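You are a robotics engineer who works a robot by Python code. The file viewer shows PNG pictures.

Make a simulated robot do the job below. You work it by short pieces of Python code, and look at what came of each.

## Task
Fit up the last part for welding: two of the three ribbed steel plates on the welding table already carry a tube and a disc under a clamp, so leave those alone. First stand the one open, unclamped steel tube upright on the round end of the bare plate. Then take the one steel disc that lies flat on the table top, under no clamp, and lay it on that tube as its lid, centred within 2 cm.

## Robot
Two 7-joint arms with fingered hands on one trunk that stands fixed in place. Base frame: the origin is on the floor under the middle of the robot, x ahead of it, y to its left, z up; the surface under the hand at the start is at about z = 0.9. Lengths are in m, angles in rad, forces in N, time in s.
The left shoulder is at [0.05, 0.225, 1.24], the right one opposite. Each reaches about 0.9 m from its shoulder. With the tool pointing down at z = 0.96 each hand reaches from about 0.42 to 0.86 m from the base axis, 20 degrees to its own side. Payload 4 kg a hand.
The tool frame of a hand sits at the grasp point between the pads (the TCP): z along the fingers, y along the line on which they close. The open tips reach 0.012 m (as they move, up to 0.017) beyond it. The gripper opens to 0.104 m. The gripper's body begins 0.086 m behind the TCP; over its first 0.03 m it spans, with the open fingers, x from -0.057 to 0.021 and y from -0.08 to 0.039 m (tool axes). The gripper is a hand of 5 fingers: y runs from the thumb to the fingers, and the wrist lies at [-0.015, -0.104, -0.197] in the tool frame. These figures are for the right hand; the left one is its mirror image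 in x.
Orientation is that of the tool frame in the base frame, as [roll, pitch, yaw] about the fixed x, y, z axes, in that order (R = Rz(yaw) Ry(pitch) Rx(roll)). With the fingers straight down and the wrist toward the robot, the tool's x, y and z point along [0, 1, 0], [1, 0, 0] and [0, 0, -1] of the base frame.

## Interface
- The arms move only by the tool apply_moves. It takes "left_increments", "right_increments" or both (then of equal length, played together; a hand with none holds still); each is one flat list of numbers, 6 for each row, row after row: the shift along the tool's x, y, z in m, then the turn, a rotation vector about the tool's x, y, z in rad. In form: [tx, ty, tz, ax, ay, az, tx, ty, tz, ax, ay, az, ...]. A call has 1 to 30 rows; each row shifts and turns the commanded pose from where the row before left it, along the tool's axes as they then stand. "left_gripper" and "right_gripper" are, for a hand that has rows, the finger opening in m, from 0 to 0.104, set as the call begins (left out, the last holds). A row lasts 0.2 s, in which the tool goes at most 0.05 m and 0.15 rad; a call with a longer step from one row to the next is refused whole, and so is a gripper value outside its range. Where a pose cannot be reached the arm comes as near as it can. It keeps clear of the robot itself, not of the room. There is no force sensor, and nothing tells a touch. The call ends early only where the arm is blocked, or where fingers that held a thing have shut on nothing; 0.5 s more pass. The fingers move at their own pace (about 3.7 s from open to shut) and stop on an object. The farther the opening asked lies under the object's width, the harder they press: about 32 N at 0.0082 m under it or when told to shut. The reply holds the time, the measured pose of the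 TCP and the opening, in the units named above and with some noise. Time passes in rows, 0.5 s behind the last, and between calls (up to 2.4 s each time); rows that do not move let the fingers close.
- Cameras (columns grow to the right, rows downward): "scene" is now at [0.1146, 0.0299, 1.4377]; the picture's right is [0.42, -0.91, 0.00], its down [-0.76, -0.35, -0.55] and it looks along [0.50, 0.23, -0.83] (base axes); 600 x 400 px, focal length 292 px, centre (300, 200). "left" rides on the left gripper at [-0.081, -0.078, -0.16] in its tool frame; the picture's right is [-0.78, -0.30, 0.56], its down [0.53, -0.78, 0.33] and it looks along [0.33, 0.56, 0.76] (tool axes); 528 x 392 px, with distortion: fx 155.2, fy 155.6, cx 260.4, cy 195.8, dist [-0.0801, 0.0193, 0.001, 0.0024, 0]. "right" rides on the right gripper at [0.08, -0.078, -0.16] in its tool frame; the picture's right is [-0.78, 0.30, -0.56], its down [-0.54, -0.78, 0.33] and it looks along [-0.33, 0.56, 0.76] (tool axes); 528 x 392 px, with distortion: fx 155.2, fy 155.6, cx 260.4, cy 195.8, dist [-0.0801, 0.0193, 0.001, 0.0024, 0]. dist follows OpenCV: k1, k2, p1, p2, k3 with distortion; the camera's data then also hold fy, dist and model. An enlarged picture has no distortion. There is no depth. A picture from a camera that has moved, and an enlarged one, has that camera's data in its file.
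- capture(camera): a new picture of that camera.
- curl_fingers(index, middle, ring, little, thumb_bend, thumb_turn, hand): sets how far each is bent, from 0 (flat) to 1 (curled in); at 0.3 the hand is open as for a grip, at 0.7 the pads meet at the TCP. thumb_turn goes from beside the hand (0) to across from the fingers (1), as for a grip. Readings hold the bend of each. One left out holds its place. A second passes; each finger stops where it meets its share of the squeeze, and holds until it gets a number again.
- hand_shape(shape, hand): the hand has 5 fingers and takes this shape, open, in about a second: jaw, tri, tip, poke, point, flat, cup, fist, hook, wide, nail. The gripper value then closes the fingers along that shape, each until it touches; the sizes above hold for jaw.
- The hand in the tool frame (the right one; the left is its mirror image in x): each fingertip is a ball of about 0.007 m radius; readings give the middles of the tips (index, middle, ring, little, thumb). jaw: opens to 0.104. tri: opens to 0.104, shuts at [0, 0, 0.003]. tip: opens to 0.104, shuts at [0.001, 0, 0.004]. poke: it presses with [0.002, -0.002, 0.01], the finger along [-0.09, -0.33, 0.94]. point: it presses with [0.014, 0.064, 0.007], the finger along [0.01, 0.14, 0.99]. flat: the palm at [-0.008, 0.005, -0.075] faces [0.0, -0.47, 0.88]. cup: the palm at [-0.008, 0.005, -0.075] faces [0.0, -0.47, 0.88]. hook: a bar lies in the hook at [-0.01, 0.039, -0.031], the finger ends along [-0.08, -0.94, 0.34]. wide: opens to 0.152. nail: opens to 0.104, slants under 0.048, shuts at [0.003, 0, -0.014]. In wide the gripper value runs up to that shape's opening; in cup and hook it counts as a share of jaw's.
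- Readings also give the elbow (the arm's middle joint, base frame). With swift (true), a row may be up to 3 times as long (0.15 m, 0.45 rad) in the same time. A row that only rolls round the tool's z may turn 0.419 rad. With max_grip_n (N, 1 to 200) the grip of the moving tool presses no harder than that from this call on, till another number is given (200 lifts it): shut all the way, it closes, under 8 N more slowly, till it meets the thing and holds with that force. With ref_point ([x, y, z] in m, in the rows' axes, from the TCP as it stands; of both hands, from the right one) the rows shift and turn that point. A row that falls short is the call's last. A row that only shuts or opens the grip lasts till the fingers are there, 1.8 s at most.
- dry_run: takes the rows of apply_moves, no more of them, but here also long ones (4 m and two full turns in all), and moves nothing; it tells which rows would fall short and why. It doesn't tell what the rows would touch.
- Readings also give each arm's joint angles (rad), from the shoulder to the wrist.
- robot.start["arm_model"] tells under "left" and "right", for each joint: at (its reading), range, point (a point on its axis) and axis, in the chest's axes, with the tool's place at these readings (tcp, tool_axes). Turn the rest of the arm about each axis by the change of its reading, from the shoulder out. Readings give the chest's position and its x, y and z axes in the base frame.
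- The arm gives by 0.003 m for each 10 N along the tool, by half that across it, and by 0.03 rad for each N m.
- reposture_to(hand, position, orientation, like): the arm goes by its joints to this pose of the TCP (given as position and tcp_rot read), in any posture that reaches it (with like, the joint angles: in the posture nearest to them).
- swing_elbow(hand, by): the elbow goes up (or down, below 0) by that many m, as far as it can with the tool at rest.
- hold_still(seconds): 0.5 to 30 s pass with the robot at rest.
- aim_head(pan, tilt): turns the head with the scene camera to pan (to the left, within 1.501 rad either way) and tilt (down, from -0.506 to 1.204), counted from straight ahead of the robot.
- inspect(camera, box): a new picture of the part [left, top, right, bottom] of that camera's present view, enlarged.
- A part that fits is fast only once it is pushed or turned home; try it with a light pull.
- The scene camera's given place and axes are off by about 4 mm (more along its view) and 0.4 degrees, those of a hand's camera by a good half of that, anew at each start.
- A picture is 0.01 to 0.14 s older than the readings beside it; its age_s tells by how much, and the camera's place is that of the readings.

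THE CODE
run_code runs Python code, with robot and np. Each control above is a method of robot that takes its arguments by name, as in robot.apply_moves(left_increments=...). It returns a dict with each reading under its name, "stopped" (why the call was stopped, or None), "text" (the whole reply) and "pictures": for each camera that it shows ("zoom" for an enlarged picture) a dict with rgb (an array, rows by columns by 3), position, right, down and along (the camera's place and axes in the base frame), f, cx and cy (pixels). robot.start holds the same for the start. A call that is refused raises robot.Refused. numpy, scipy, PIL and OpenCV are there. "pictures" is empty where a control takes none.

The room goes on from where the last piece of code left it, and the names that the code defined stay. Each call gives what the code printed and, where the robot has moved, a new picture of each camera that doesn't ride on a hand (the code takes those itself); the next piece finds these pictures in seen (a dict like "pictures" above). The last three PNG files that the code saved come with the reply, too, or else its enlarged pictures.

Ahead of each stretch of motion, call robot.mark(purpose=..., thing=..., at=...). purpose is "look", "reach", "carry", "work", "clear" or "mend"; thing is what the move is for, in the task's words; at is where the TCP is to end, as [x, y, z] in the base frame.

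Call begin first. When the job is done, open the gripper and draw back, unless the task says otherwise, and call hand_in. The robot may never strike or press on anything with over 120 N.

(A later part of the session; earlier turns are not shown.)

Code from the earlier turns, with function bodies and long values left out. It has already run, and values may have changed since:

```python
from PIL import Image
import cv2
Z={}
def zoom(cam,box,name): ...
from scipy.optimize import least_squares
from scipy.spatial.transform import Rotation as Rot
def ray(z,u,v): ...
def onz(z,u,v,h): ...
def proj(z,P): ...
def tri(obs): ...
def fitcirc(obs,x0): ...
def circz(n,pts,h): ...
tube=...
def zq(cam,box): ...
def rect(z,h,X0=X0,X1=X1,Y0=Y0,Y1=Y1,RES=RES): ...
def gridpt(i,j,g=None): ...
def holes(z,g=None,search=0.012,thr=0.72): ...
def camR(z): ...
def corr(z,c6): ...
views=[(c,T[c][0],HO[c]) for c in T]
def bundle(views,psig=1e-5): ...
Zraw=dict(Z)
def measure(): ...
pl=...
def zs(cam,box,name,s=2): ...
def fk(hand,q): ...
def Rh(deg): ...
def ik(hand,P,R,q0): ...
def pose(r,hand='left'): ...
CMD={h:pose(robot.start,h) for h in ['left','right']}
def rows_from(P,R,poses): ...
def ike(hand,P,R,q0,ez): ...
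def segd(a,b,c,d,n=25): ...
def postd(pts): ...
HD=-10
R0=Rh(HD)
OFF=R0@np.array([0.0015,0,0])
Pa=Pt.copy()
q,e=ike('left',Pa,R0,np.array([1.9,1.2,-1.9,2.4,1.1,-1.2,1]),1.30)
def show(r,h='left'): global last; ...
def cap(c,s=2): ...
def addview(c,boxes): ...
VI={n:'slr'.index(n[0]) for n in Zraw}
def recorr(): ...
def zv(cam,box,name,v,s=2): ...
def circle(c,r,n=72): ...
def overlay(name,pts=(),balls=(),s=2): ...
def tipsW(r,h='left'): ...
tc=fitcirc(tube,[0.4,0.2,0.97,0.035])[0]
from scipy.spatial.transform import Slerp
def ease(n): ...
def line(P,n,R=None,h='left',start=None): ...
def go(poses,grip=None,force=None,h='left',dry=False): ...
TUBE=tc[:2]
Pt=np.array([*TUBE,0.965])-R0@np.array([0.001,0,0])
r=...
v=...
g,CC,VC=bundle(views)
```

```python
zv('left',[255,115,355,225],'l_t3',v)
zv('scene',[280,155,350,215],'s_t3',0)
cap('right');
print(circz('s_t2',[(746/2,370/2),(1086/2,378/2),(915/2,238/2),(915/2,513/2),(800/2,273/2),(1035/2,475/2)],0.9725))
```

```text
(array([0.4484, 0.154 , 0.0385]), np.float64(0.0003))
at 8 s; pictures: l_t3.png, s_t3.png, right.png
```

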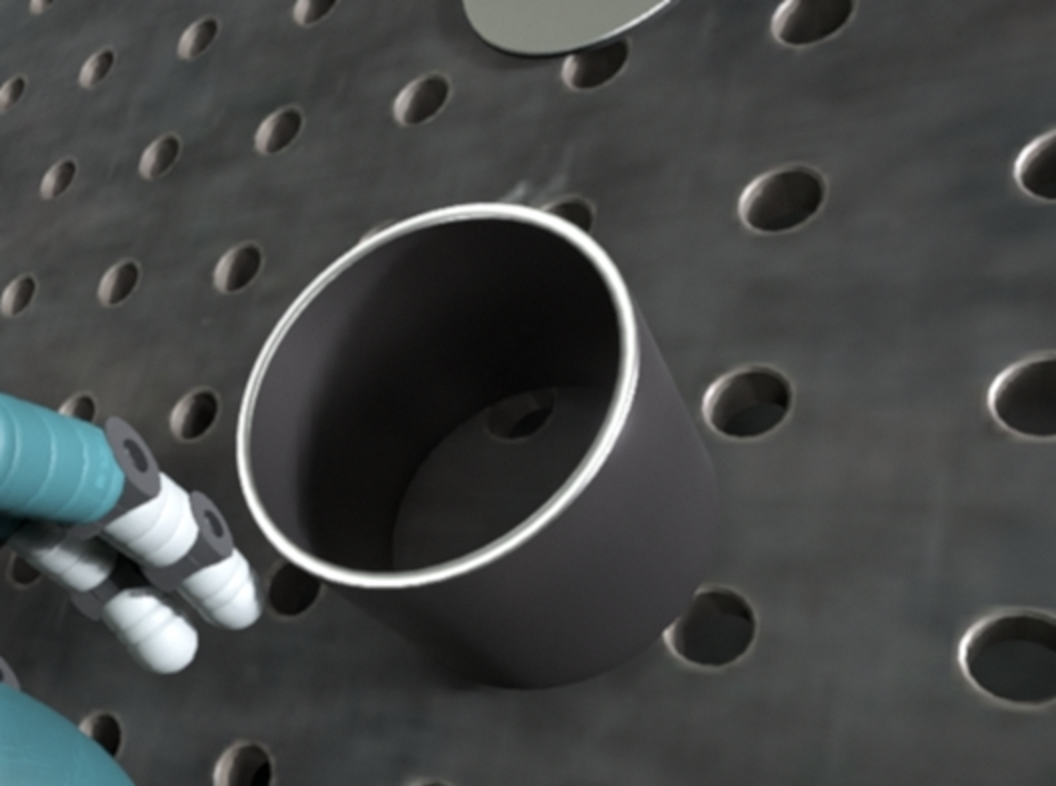

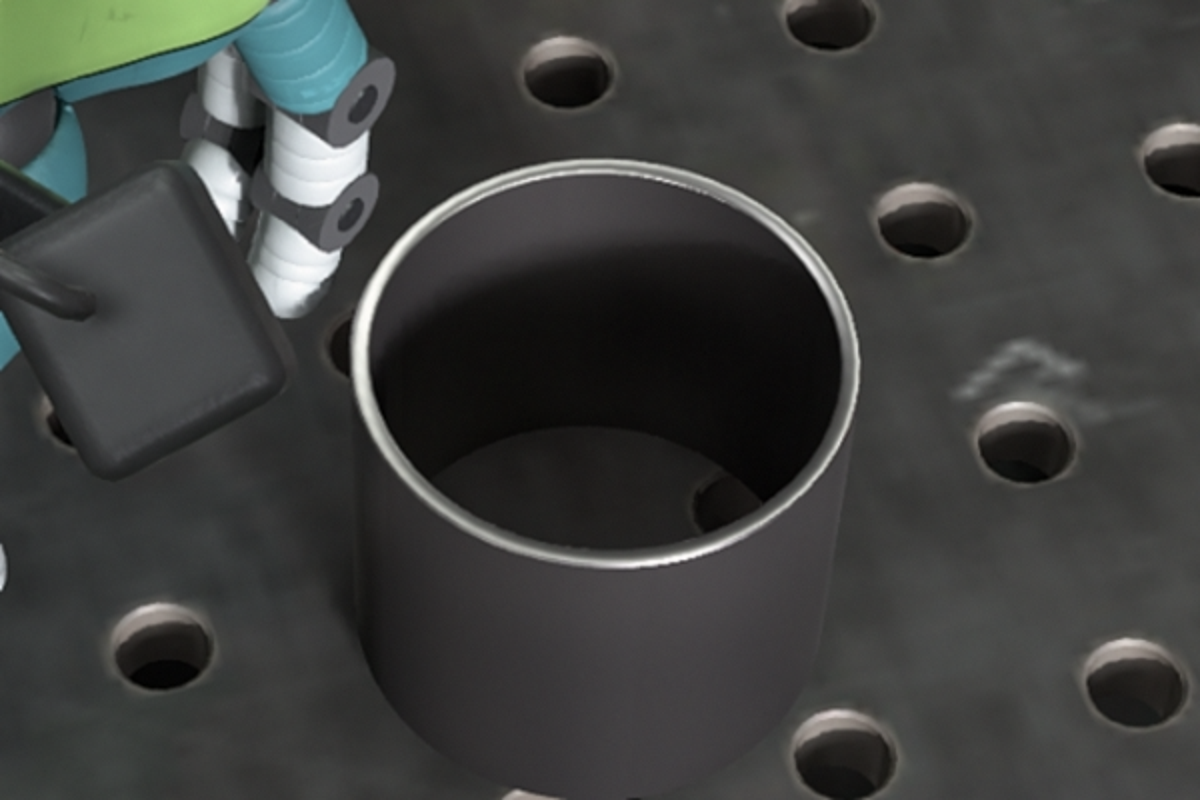

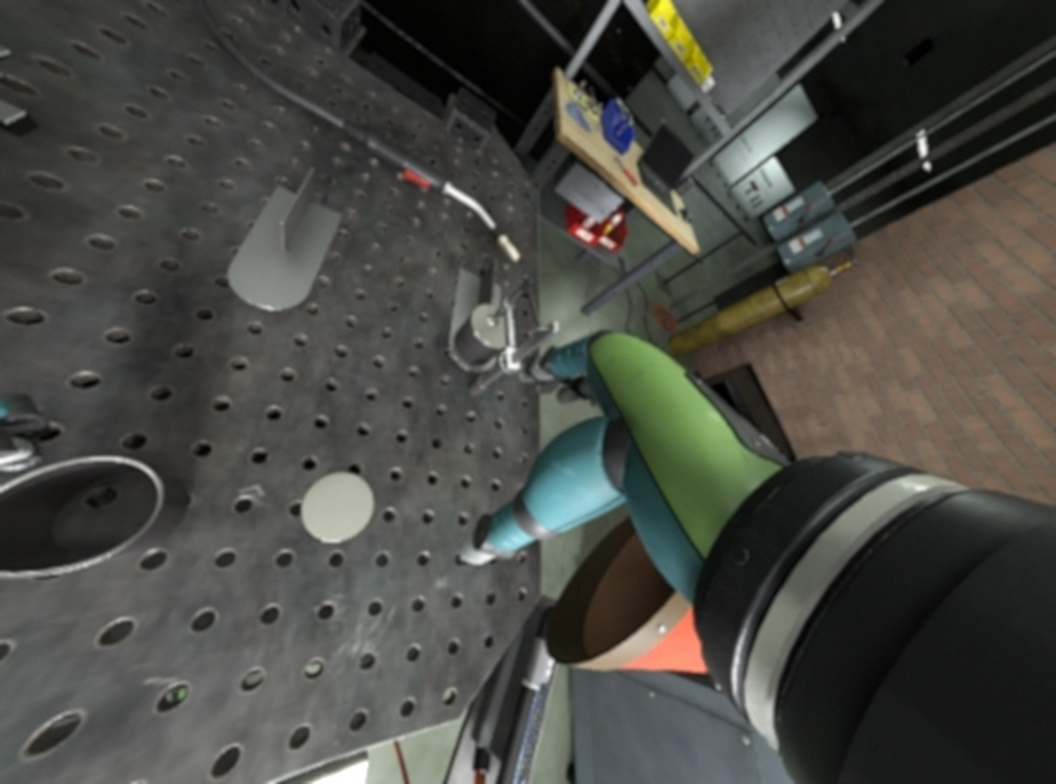

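```python
tube2={'s_t3':[(352/2,350/2),(859/2,368/2),(600/2,158/2),(605/2,570/2),(430/2,210/2),(790/2,507/2)],'l_t3':[(237/2,440/2),(640/2,350/2),(480/2,203/2),(385/2,588/2),(560/2,517/2),(330/2,268/2)]}
t2,e=fitcirc(tube2,[0.45,0.15,0.97,0.038]);print(t2,e)
def curve(wps,n,rad=0.02,R=None,h='left'):
    P0,Ra=CMD[h];R=Ra if R is None else R
    W=[np.array(P0,float)]+[np.array(w,float) for w in wps];pts=[W[0]]
    for a,b,c in zip(W,W[1:],W[2:]):
        la,lc=np.linalg.norm(a-b),np.linalg.norm(c-b)
        p=b+(a-b)/la*min(rad,la/2);q=b+(c-b)/lc*min(rad,lc/2)
        pts+=[(1-t)**2*p+2*t*(1-t)*b+t*t*q for t in np.linspace(0,1,12)]
    pts=np.array(pts+[W[-1]]);L=np.r_[0,np.cumsum(np.linalg.norm(np.diff(pts,axis=0),axis=1))]
    sl=Slerp([0,1],Rot.from_matrix([Ra,R]))
    return [(np.array([np.interp(s*L[-1],L,pts[:,k]) for k in range(3)]),sl(min(s,1)).as_matrix()) for s in ease(n)]
Pt=np.array([*t2[:2],0.956])-R0@np.array([0.002,0,0])
P0=CMD['left'][0]
path=curve([(P0[0],P0[1],1.003),(Pt[0],Pt[1],1.003),Pt],13,rad=0.018)
go(path,dry=True)
robot.mark(purpose='mend',thing='open steel tube',at=Pt.tolist())
r=go(path,grip=0.096)
def look(circ=None,lb=(215,165,335,295),sb=None):
    for cam,name,box in [('left','l_now',list(lb)),('scene','s_now',sb)]:
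        if box is None:
            u,v_=proj(corr(robot.start['pictures']['scene'],VC[0]),pose(last)[0]);box=[int(u-48),int(v_-28),int(u+48),int(v_+36)]
        z=zq(cam,box);Z[name]=corr(z,VC[0] if cam=='scene' else CC[cam])
        overlay(name,circ if circ is not None else [],tipsW(last)[[0,1,4]])
look(circle(t2[:3],t2[3]))
```

```text
[0.4473 0.1541 0.9731 0.0383] 0.0007
every row is in reach
left fingertips at the last pose, as now bent (base frame): [[0.482, 0.137, 0.952], [0.485, 0.155, 0.952], [0.445, 0.178, 1.012], [0.445, 0.19, 1.018], [0.411, 0.159, 0.953]]
t 11.4 stopped None pos [0.4471 0.1526 0.9552] dpos [ 0.0001  0.0005 -0.0008] drot [-0.0016 -0.002  -0.0007] open 0.0959
 bend [0.33, 0.33, 0.95, 0.96, 0.34, 0.98] tips [[-0.009, 0.055, 0.0044], [0.0091, 0.0548, 0.0039], [0.0252, -0.007, -0.0554], [0.0364, -0.0093, -0.0612], [0.0001, -0.0562, 0.0035]]
 q [1.754, 0.888, -2.103, 2.313, 0.688, -1.091, 1.55] elbow [0.2818, 0.4863, 1.2737]
at 11 s; pictures: scene, l_now.png, s_now.png
```

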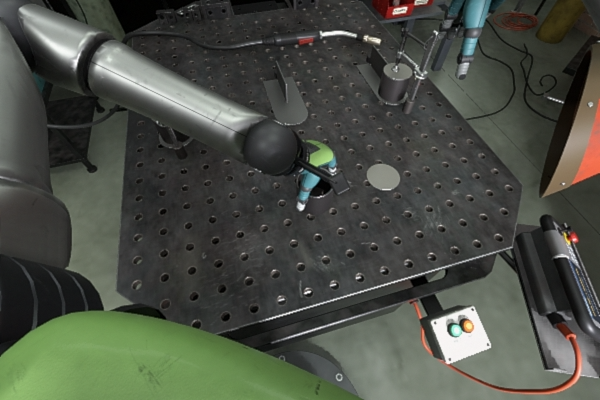

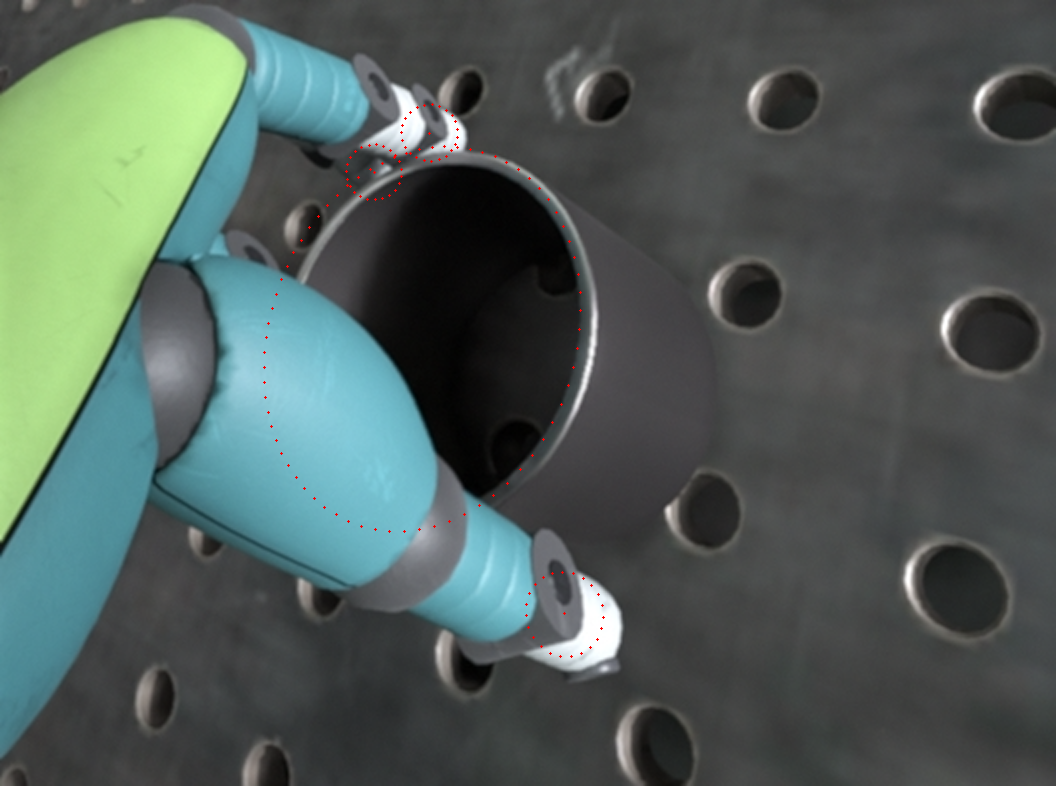

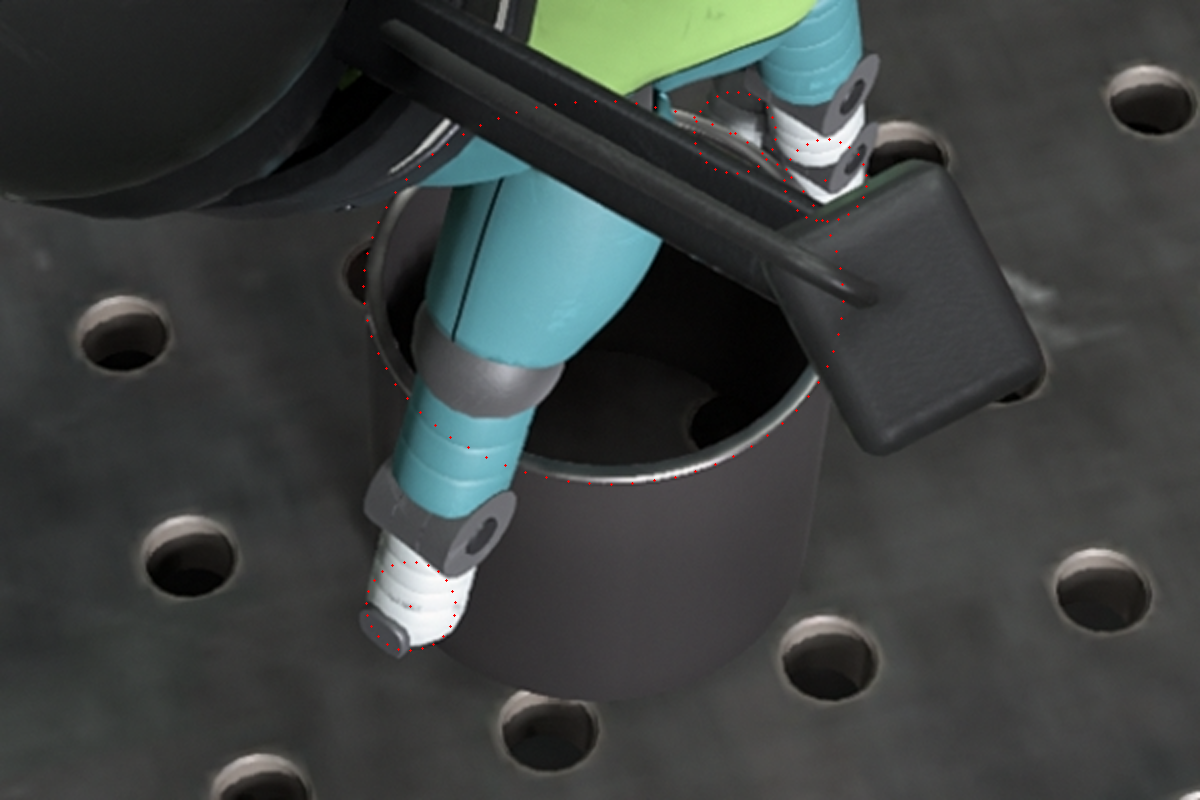

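```python
r=go([CMD['left']],grip=0.072,force=7.5)
look(circle(t2[:3],t2[3]))
```

```text
t 12.5 stopped None pos [0.4472 0.1527 0.9554] dpos [ 0.0002  0.0006 -0.0006] drot [-0.0036 -0.002  -0.0007] open 0.0779
 bend [0.38, 0.41, 0.95, 0.96, 0.41, 0.99] tips [[-0.0087, 0.0483, 0.0038], [0.0092, 0.0454, 0.0045], [0.0249, -0.0069, -0.0551], [0.0358, -0.009, -0.0624], [0.0004, -0.044, 0.003]]
 q [1.754, 0.888, -2.101, 2.313, 0.688, -1.093, 1.55] elbow [0.2818, 0.4863, 1.2737]
at 13 s; pictures: scene, l_now.png, s_now.png
```

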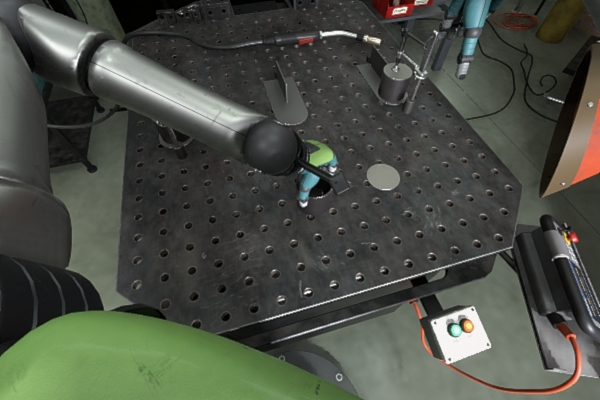

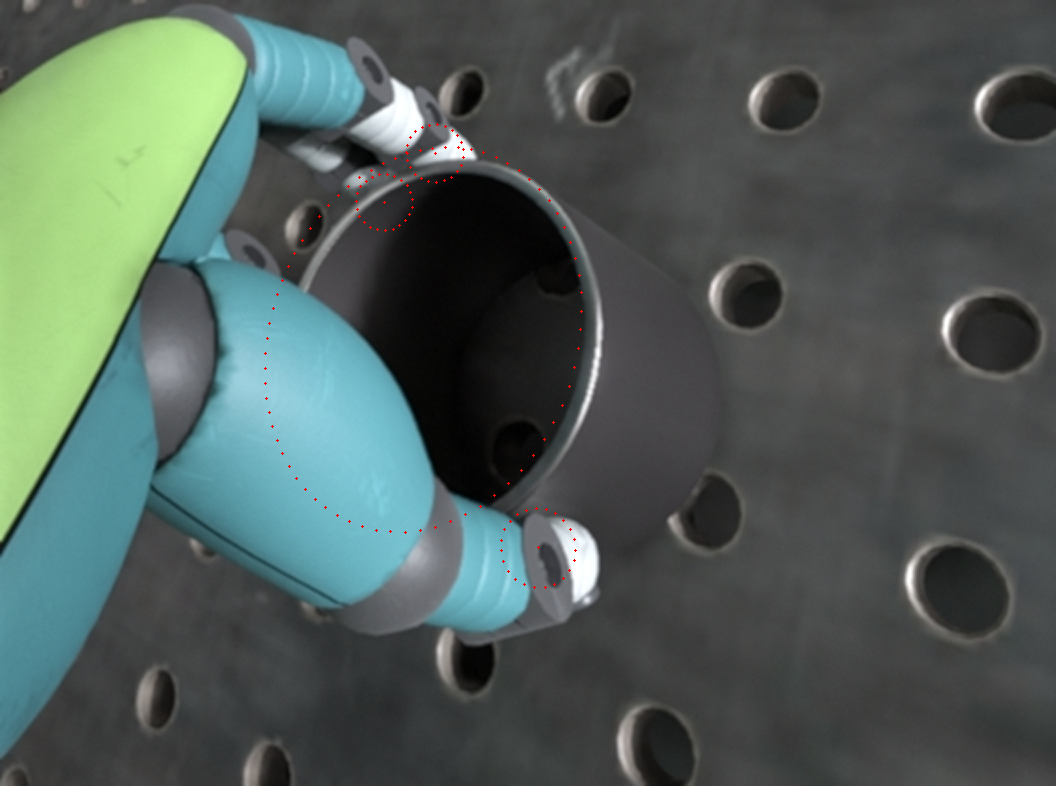

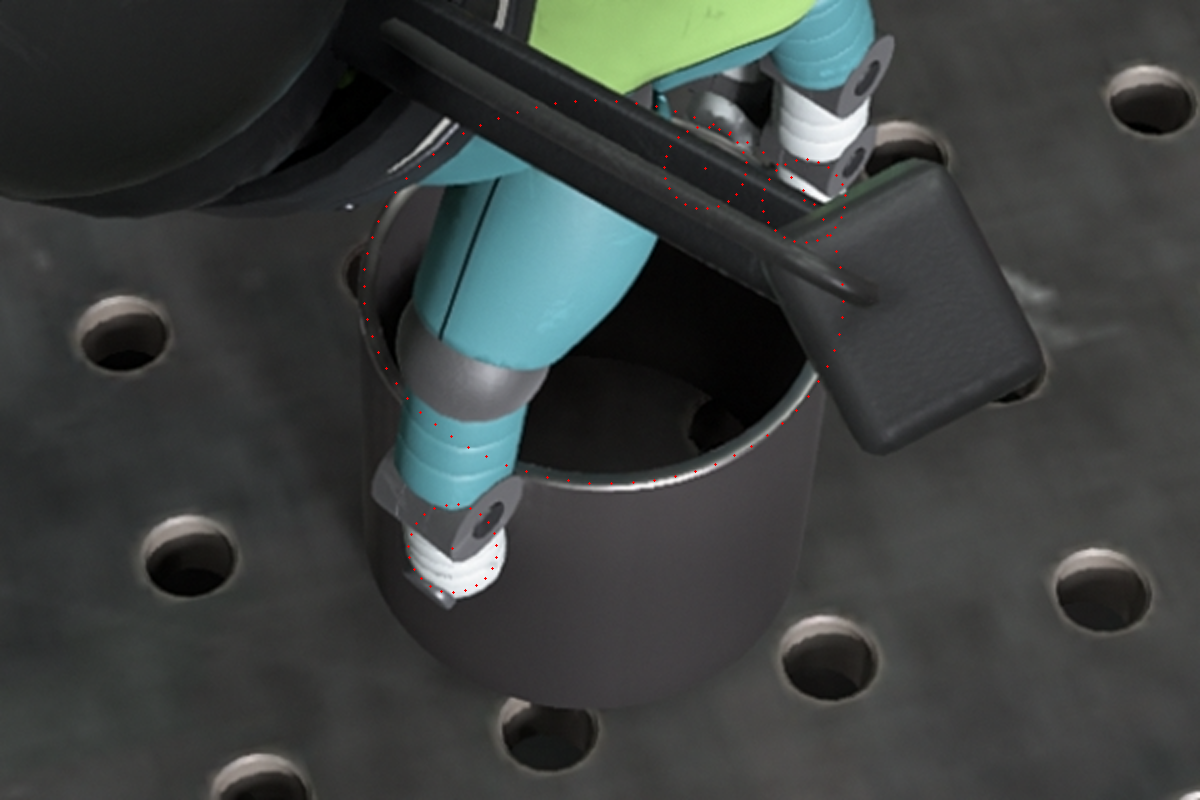

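```python
r=robot.capture(camera='scene');show(r)
PL=fitcirc(pl,[0.68,0.32,0.91,0.045])[0];print(PL)
robot.mark(purpose='carry',thing='open steel tube',at=[float(PL[0]),float(PL[1]),0.959])
P0=CMD['left'][0]
r=go(line(P0+[0.004,0.003,0.03],5),force=10)
look(circle(t2[:3]+[0.003,0.003,0.03],t2[3]))
```

```text
Traceback (most recent call last):
  File "code20", line 2, in <module>
    r=robot.capture(camera='scene');show(r)
                                    ~~~~^^^
  File "code14", line 10, in show
    P,R=pose(r,h)
        ~~~~^^^^^
  File "code11", line 3, in pose
    return np.array(r[hand+'_position']),Rot.from_euler('xyz',r[hand+'_tcp_rot']).as_matrix()
                    ~^^^^^^^^^^^^^^^^^^
KeyError: 'left_position'
at 13 s; pictures: none, as the robot has not moved
```

```python
PL=fitcirc(pl,[0.68,0.32,0.91,0.045])[0];print(PL)
robot.mark(purpose='carry',thing='open steel tube',at=[float(PL[0]),float(PL[1]),0.959])
P0=CMD['left'][0]
r=go(line(P0+[0.004,0.003,0.03],5),force=10)
look(circle(t2[:3]+[0.003,0.003,0.03],t2[3]))
```

```text
[0.6799 0.3212 0.9094 0.0448]
t 14.3 stopped stopped in row 5 (left hand): the held thing left the tool; the commanded pose is now the measured one pos [0.4516 0.1555 0.9869] dpos [0.0006 0.0004 0.0009] drot [-0.0036  0.     -0.0007] open 0.0729
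 bend [0.42, 0.42, 0.95, 0.96, 0.42, 0.99] tips [[-0.0088, 0.0432, 0.0036], [0.0093, 0.0431, 0.0038], [0.0247, -0.0065, -0.0559], [0.0367, -0.0091, -0.0623], [0.0004, -0.044, 0.003]]
 q [1.826, 0.916, -2.063, 2.323, 0.801, -1.101, 1.48] elbow [0.272, 0.4912, 1.2863]
clock: 14.3
left_position: [0.4516, 0.1555, 0.9869]
left_tcp_rot: [3.138, 0.0, 1.397]
left_opening: 0.0729
left_shape: tri
left_bend: [0.42, 0.42, 0.95, 0.96, 0.42, 0.99]
left_fingertips: [[-0.0088, 0.0432, 0.0036], [0.0093, 0.0431, 0.0038], [0.0247, -0.0065, -0.0559], [0.0367, -0.0091, -0.0623], [0.0004, -0.044, 0.003]]
left_joint angles: [1.826, 0.916, -2.063, 2.323, 0.801, -1.101, 1.48]
left_elbow: [0.272, 0.4912, 1.2863]
right_position: [0.6422, -0.0018, 1.1771]
right_tcp_rot: [-3.141, -0.001, 1.937]
right_opening: 0.104
right_shape: jaw
right_bend: [0.3, 0.3, 0.3, 0.3, 0.3, 0.97]
right_fingertips: [[0.0055, 0.0582, 0.0027], [-0.0113, 0.0586, 0.0035], [-0.0284, 0.0587, 0.0003], [-0.0432, 0.0573, -0.0193], [-0.0003, -0.0593, 0.0019]]
right_joint angles: [1.447, 0.237, -0.965, 1.403, 0.93, -1.583, 0.581]
right_elbow: [0.3943, -0.2887, 1.209]
left joints allow a turn about the tool's z of: [0.698, -1.745]
chest position: [0.0001, -0.0003, 1.2398]
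chest axes: [[1.0, 0.0, 0.0], [0.0, 1.0, 0.0], [0.0, 0.0, 1.0]]
head pan, tilt: [0.433, 0.986]
stopped in row 5 (left hand): the held thing left the tool; the commanded pose is now the measured one
at 14 s; pictures: scene, l_now.png, s_now.png
```

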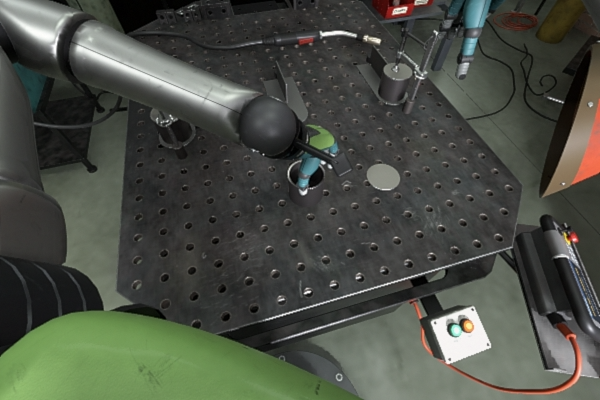

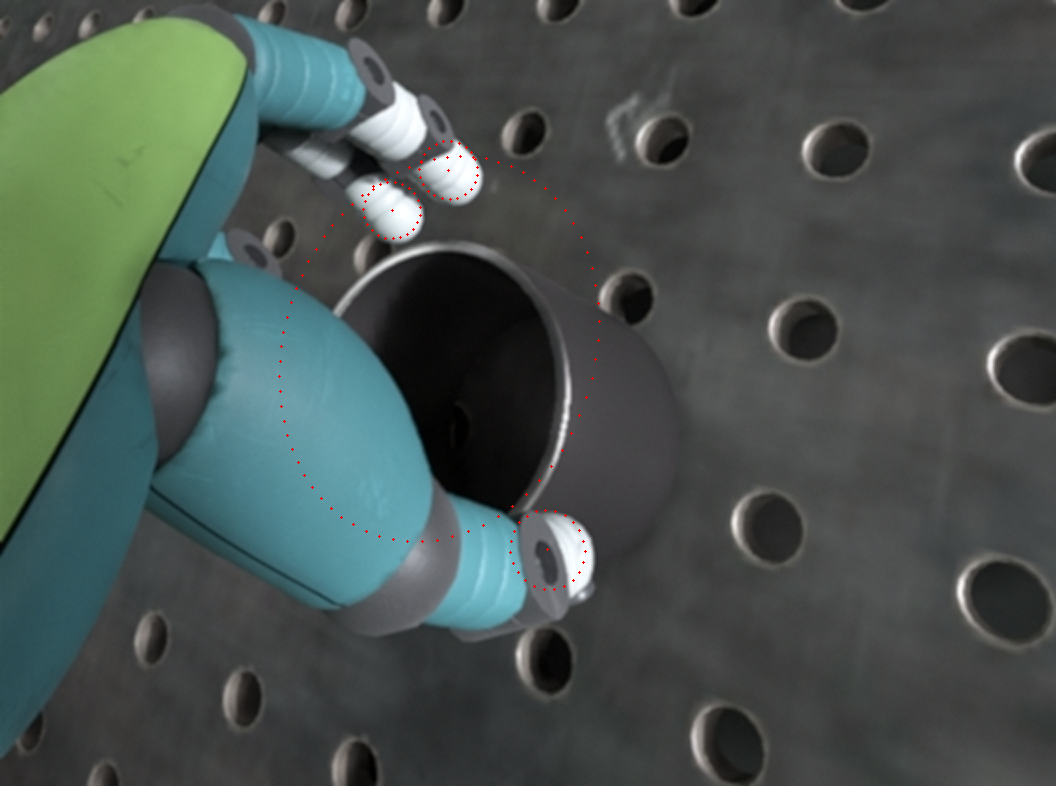

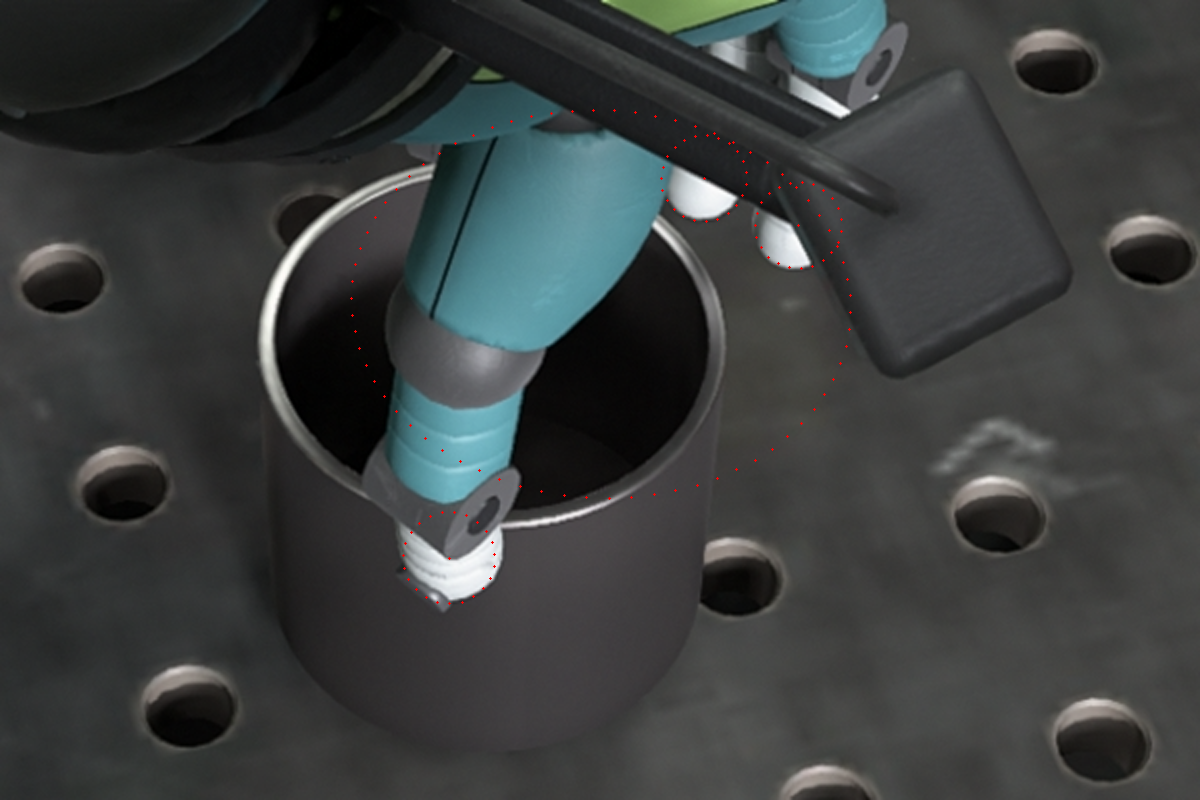

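```python
CMD['left']=pose(last)
v=addview('left',[[300,100,420,190],[300,190,420,280],[400,90,520,180],[400,180,520,270],[280,270,400,360],[250,110,350,185]])
g,CC,VC=bundle(views);recorr()
Z['s_now2']=Z['s_now']
print(circz('s_now',[(258/2,340/2),(726/2,345/2),(520/2,530/2),(430/2,163/2),(310/2,225/2),(665/2,470/2),(670/2,222/2),(330/2,477/2)],0.9728))
t3=circz('s_now',[(258/2,340/2),(726/2,345/2),(520/2,530/2),(430/2,163/2),(310/2,225/2),(665/2,470/2),(670/2,222/2),(330/2,477/2)],0.9728)[0]
print('in tool',R0.T@(np.array([*t3[:2],0.9728])-CMD['left'][0]))
zv('left',[215,165,335,295],'l_t4',v);overlay('l_t4',circle([*t3[:2],0.9728],0.0381),tipsW(last)[[0,1,2,4]])
```

```text
30 holes
grid [0.5841 0.1653 0.7082 0.9063 0.05  ] sd [0.0009 0.0011 0.0021 0.0016 0.    ] res [0.0001 0.0002 0.0002 0.0001 0.0003 0.0001]
scene [-0.0027 -0.0012 -0.0015  0.002  -0.0019  0.0019]
left [-0.0026  0.0011 -0.0009  0.0031 -0.0014 -0.0001]
right [-0.0011  0.0019  0.0019  0.002  -0.0001  0.0003]
(array([0.4585, 0.1786, 0.0385]), np.float64(0.0005))
in tool [0.0239 0.0028 0.0141]
at 14 s; pictures: l_t4.png
```

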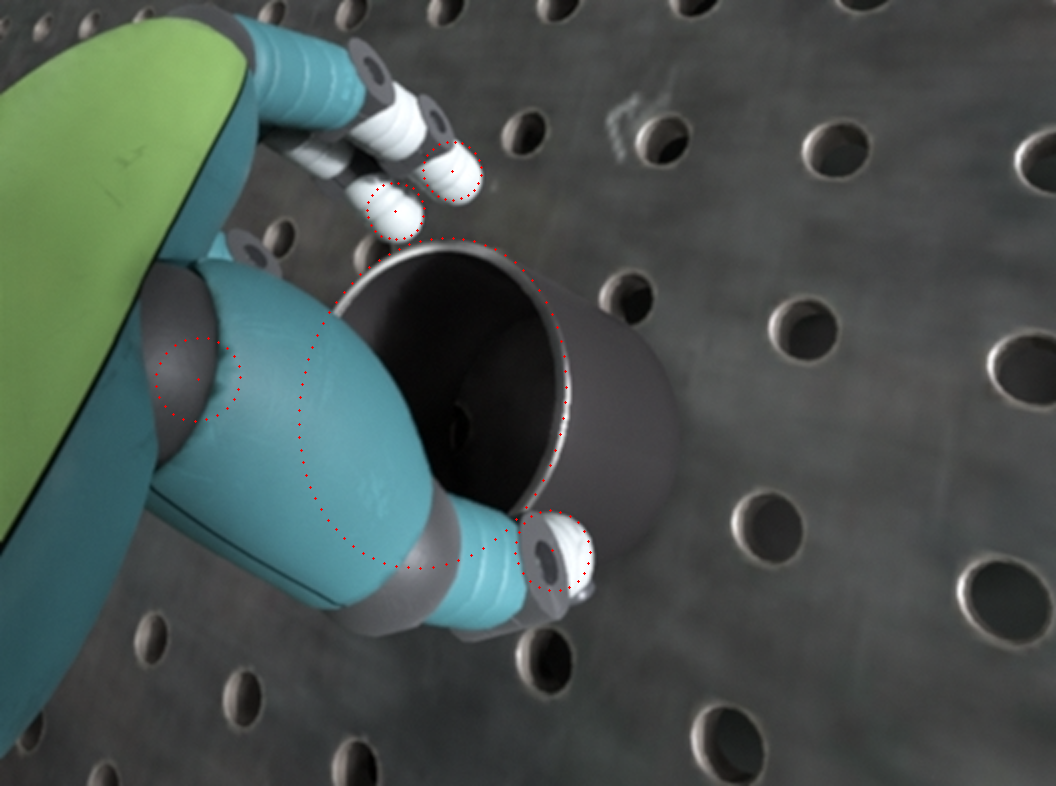

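```python
R1=R0@Rot.from_rotvec([np.radians(6),0,0]).as_matrix()
T3=np.array([0.458,0.1785,0.9728])
Pt=T3+R0@np.array([0,0.036,0.012])
P0=CMD['left'][0]
path=curve([(P0[0]+0.003,P0[1]+0.001,0.998),(Pt[0],Pt[1],0.998),Pt],10,rad=0.015,R=R1)
robot.mark(purpose='mend',thing='open steel tube',at=Pt.tolist())
r=go(path,grip=0.024,force=30)
if not r['stopped']:
    r=go([CMD['left']]*2,grip=0.0)
look(circle(T3,0.0381))
```

```text
t 16.6 stopped None pos [0.4925 0.1707 0.9603] dpos [-0.001  -0.0015 -0.0005] drot [-0.0041 -0.0008  0.0024] open 0.0248
 bend [0.61, 0.61, 0.95, 0.96, 0.62, 1.0] tips [[-0.008, 0.0184, 0.0036], [0.0088, 0.0195, 0.0032], [0.0247, -0.0065, -0.0559], [0.0364, -0.0078, -0.0623], [-0.0004, -0.0201, 0.0037]]
 q [1.803, 0.869, -2.086, 2.105, 0.969, -0.983, 1.293] elbow [0.2847, 0.4787, 1.2841]
t 18.7 stopped None pos [0.4925 0.1709 0.9598] dpos [-0.001  -0.0013 -0.001 ] drot [-0.0061 -0.0008  0.0024] open 0.0022
 bend [0.7, 0.7, 1.0, 1.0, 0.71, 1.0] tips [[-0.0084, 0.0083, 0.0031], [0.0102, 0.0078, 0.0024], [0.0249, -0.0073, -0.062], [0.0368, -0.0073, -0.0681], [0.0011, -0.0037, 0.0016]]
 q [1.801, 0.871, -2.086, 2.107, 0.962, -0.981, 1.297] elbow [0.2844, 0.4805, 1.2846]
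at 19 s; pictures: scene, l_now.png, s_now.png
```

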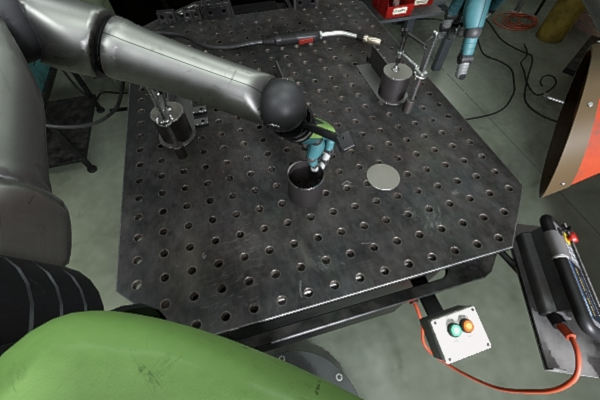

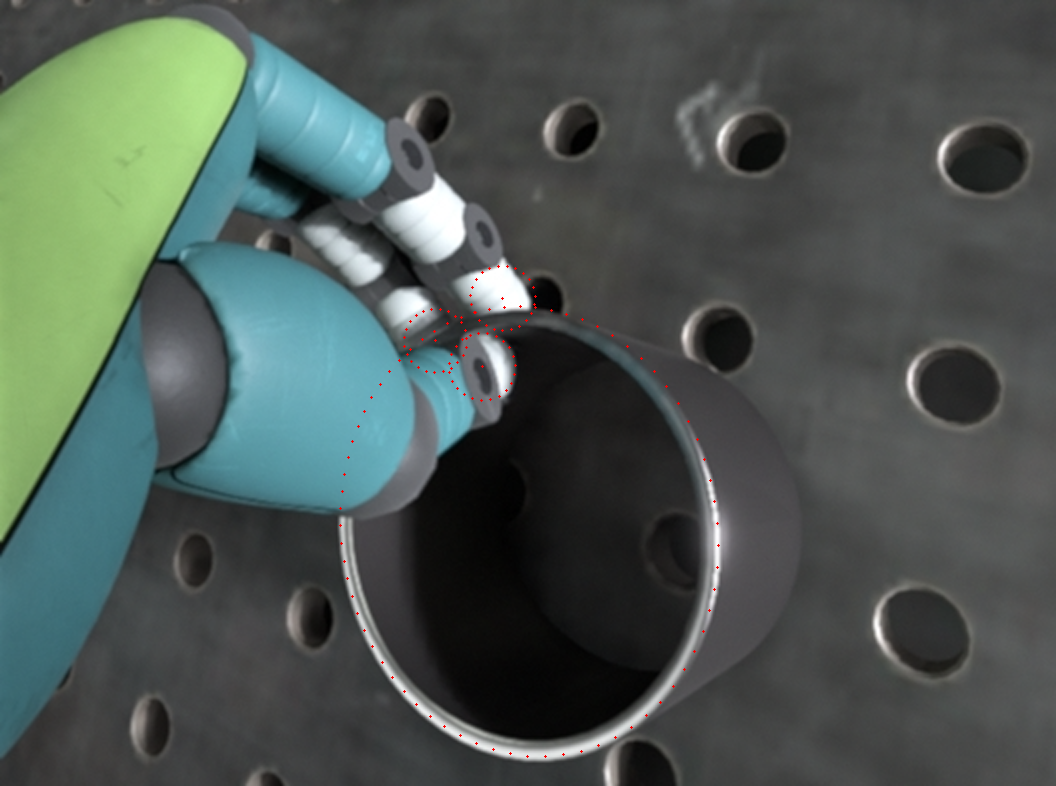

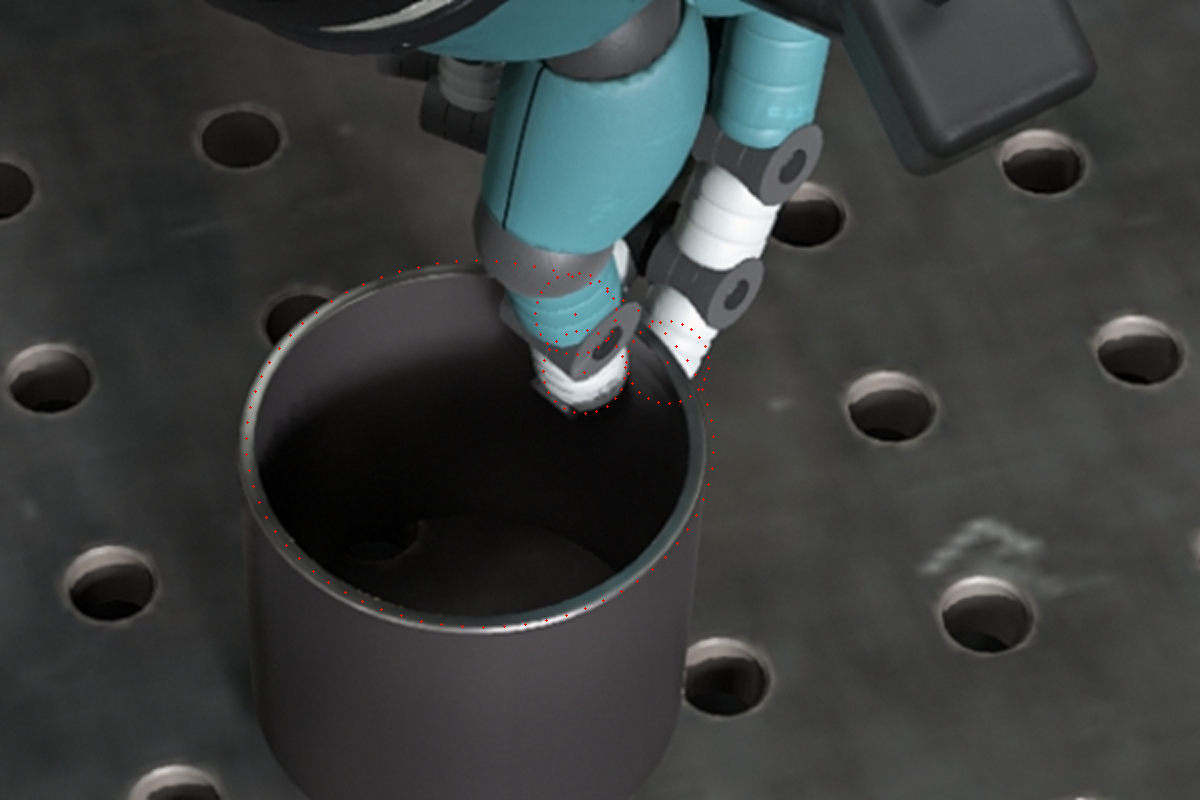

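```python
PL=fitcirc(pl,[0.68,0.32,0.91,0.045])[0];print(PL)
Pp=np.array([PL[0],PL[1],PL[2]+0.0665])+R0@np.array([0,0.036,0.012])
robot.mark(purpose='carry',thing='open steel tube',at=Pp.tolist())
P0=CMD['left'][0]
r=go(line(P0+[0.003,0.002,0.028],5))
look(circle(T3+[0.003,0.002,0.028],0.0381),sb=[255,140,355,207])
```

```text
[0.6796 0.3211 0.9095 0.0448]
t 20.1 stopped None pos [0.4967 0.1726 0.9889] dpos [ 0.0002 -0.0016  0.0001] drot [ 0.0019 -0.001   0.0004] open 0.0022
 bend [0.7, 0.7, 1.0, 1.0, 0.71, 1.0] tips [[-0.0079, 0.0072, 0.0042], [0.0107, 0.0067, 0.0035], [0.0245, -0.0052, -0.0651], [0.0369, -0.0066, -0.0696], [-0.0003, -0.0047, 0.0021]]
 q [1.857, 0.883, -2.053, 2.11, 1.061, -1.016, 1.234] elbow [0.2782, 0.486, 1.2981]
at 20 s; pictures: scene, l_now.png, s_now.png
```

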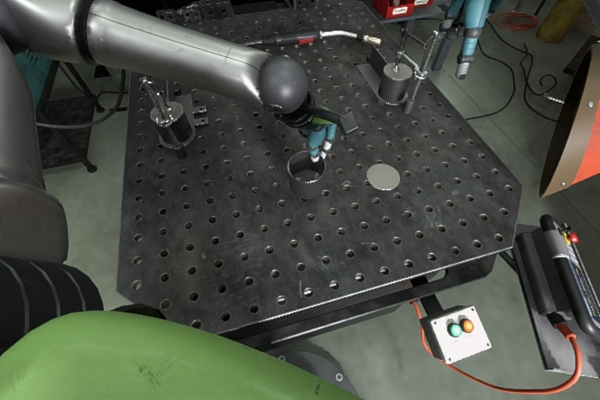

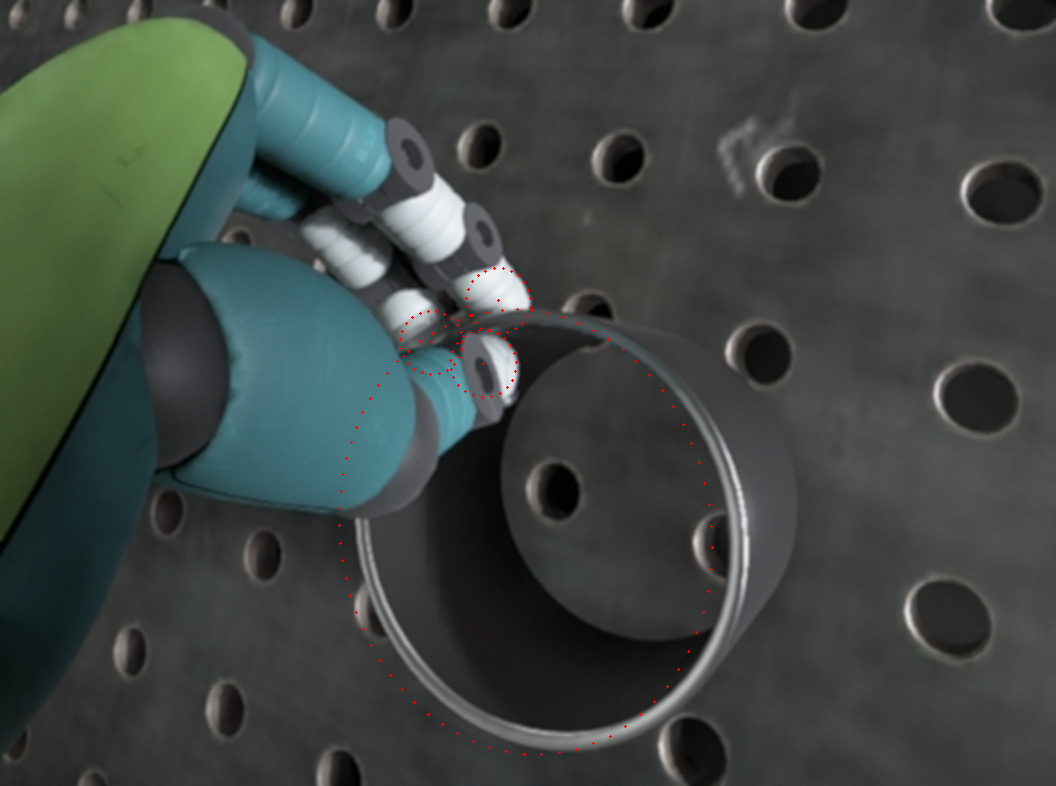

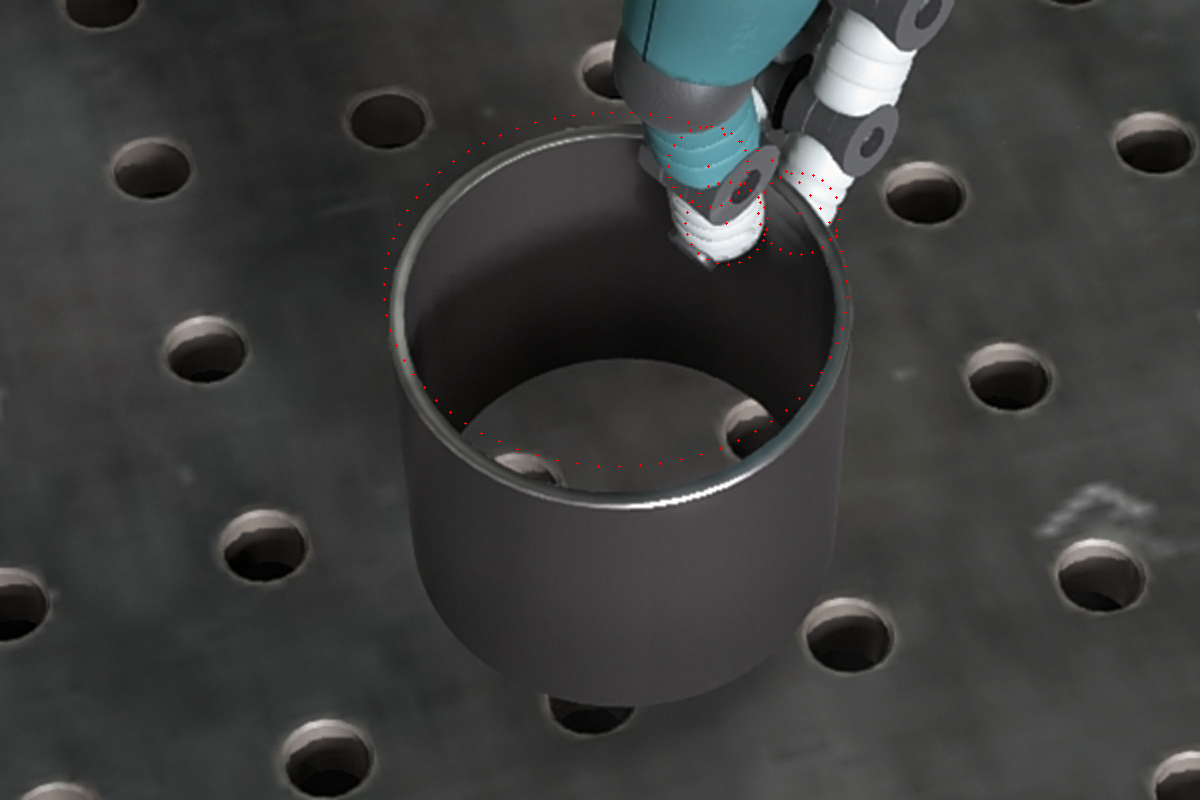

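```python
def camfit(boxes=([300,100,420,190],[300,190,420,280],[400,90,520,180],[400,180,520,270],[280,270,400,360],[250,110,350,185])):
    zl=[zq('left',list(b)) for b in boxes];h=np.vstack([holes(z,g,search=0.008) for z in zl])
    def res(d6):
        q=corr(zl[0],CC['left']+d6);d=h[:,2:5]@camR(q).T
        P=q['position']+d*((g[3]-q['position'][2])/d[:,2])[:,None]
        e=(P-gridpt(h[:,0],h[:,1],g))[:,:2].ravel()/0.0003
        return np.r_[np.sign(e)*np.sqrt(np.log1p(e*e)),d6/np.array([.0008]*3+[.003]*3)]
    s=least_squares(res,np.zeros(6),x_scale=0.001);print(len(h),'holes',s.x);return CC['left']+s.x
def fit3d(obs,c0,rad):
    def nrm(x): n=np.array([x[3],x[4],1.]);return n/np.linalg.norm(n)
    def res(x):
        n=nrm(x);out=[]
        for z,pts,dz,rr in obs:
            c=x[:3]+n*dz
            for u,v_ in pts:
                o,d=ray(z,u/2,v_/2);P=o+d*((c-o)@n)/(d@n);out.append(np.linalg.norm(P-c)-(rr or rad))
        return out
    s=least_squares(res,[*c0,0,0],x_scale=[.001]*3+[.02]*2);n=nrm(s.x)
    print('centre',s.x[:3],'normal',n,'tilt',np.degrees(np.arccos(n[2])).round(1),'err',np.abs(s.fun).max().round(4));return s.x[:3],n
zl=corr(zq('left',[215,165,335,295]),camfit())
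c,n=fit3d([(zl,[(355,530),(385,630),(450,713),(565,752),(665,720),(730,635),(750,540),(722,430),(650,347),(545,310)],0,None),
 (zl,[(501,470),(520,385),(575,351),(530,570),(590,625),(660,641)],-0.0665,0.0355),
 (Z['s_now'],[(389,320),(430,205),(520,143),(620,124),(825,222),(853,310),(810,430),(720,492),(630,511),(510,485),(420,412)],0,None),
 (Z['s_now'],[(425,590),(490,668),(630,705),(740,675),(815,605)],-0.0665,None)],T3+[0,0,0.025],0.0382)
print('bottom',c-n*0.0665,'lowest',(c-n*0.0665)[2]-0.038*np.hypot(*n[:2]))
Pm,Rm=pose(last);c_t=Rm.T@(c-Pm);n_t=Rm.T@n;print(c_t,n_t)
```

```text
24 holes [-0.0002  0.0011 -0.0001  0.0003 -0.0001  0.0018]
centre [0.4576 0.1778 0.9987] normal [-0.1027 -0.0231  0.9944] tilt 6.0 err 0.0018
bottom [0.4644 0.1794 0.9326] lowest 0.9286060599453284
[-0.0016 -0.0402 -0.0056] [-0.0416 -0.2024 -0.9784]
at 20 s; pictures: 108_zoom.png, 109_zoom.png, 110_zoom.png
```

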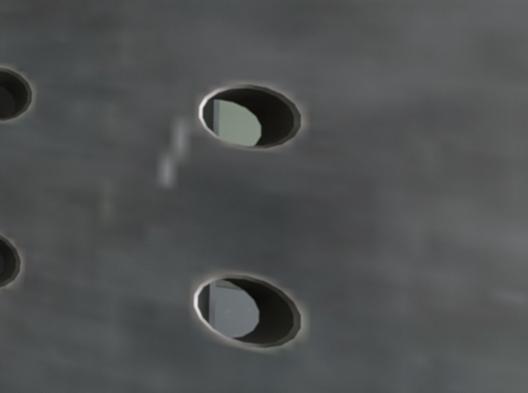

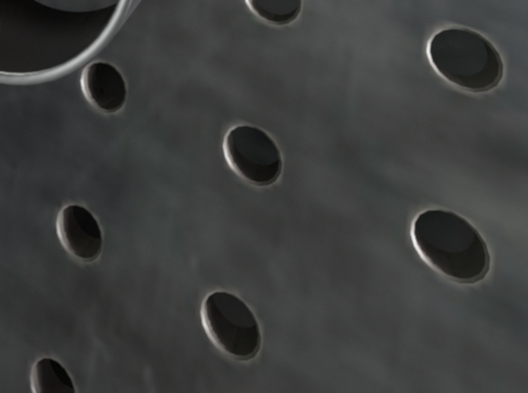

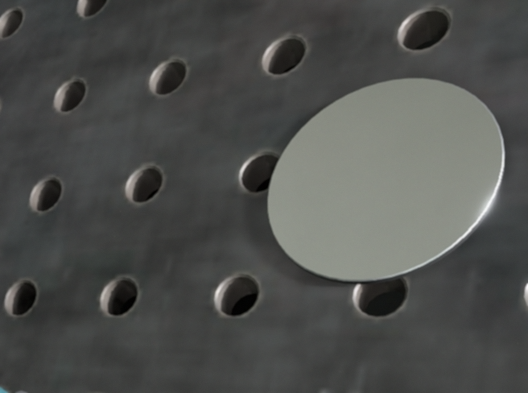

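```python
def level(n): 
    a=np.cross(n,[0,0,1]);return Rot.from_rotvec(a/np.linalg.norm(a)*np.arccos(n[2])).as_matrix()
R2=level(n)@Rm
ctop=np.array([PL[0],PL[1],PL[2]+0.0665])
rib=np.array([np.cos(g[2]),np.sin(g[2]),0])
Ph=ctop-R2@c_t+[0,0,0.016]-0.005*rib
P0=CMD['left'][0]
mid=(P0+Ph)/2+[0,0,0.015]
path=curve([mid,Ph],14,rad=0.2,R=R2)
q=np.array(last['left_joint angles'])
for P,R in path[1::3]:
    q,e=ik('left',P,R,q);print(q.round(2),round(postd(fk('left',q)[2]),3))
go(path,dry=True)
r=go(path)
look(np.vstack([circle(pose(last)[0]+pose(last)[1]@c_t,0.0381),circle(PL[:3],0.0448)]),sb=[245,65,340,135])
```

```text
[ 1.86  0.89 -2.06  2.07  1.09 -0.99  1.18] 0.197
[ 1.85  0.89 -2.04  1.87  1.25 -0.93  0.95] 0.183
[ 1.77  0.83 -1.98  1.53  1.47 -0.89  0.6 ] 0.161
[ 1.67  0.72 -1.89  1.15  1.66 -0.92  0.28] 0.144
[ 1.62  0.65 -1.85  0.97  1.73 -0.94  0.14] 0.141
every row is in reach
left fingertips at the last pose, as now bent (base frame): [[0.719, 0.302, 0.973], [0.721, 0.32, 0.973], [0.726, 0.338, 1.042], [0.728, 0.35, 1.046], [0.708, 0.313, 0.977]]
t 23.4 stopped None pos [0.7136 0.3116 0.9781] dpos [-0.0001 -0.0007 -0.0002] drot [ 0.0007 -0.0013  0.0004] open 0.0017
 bend [0.7, 0.7, 1.0, 1.0, 0.71, 1.0] tips [[-0.0087, 0.0071, 0.003], [0.0096, 0.007, 0.0029], [0.0251, -0.0039, -0.0649], [0.0369, -0.0066, -0.0696], [-0.0003, -0.0047, 0.0021]]
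 q [1.648, 0.641, -1.916, 0.96, 1.784, -0.92, 0.126] elbow [0.3425, 0.4186, 1.2573]
at 23 s; pictures: scene, l_now.png, s_now.png
```

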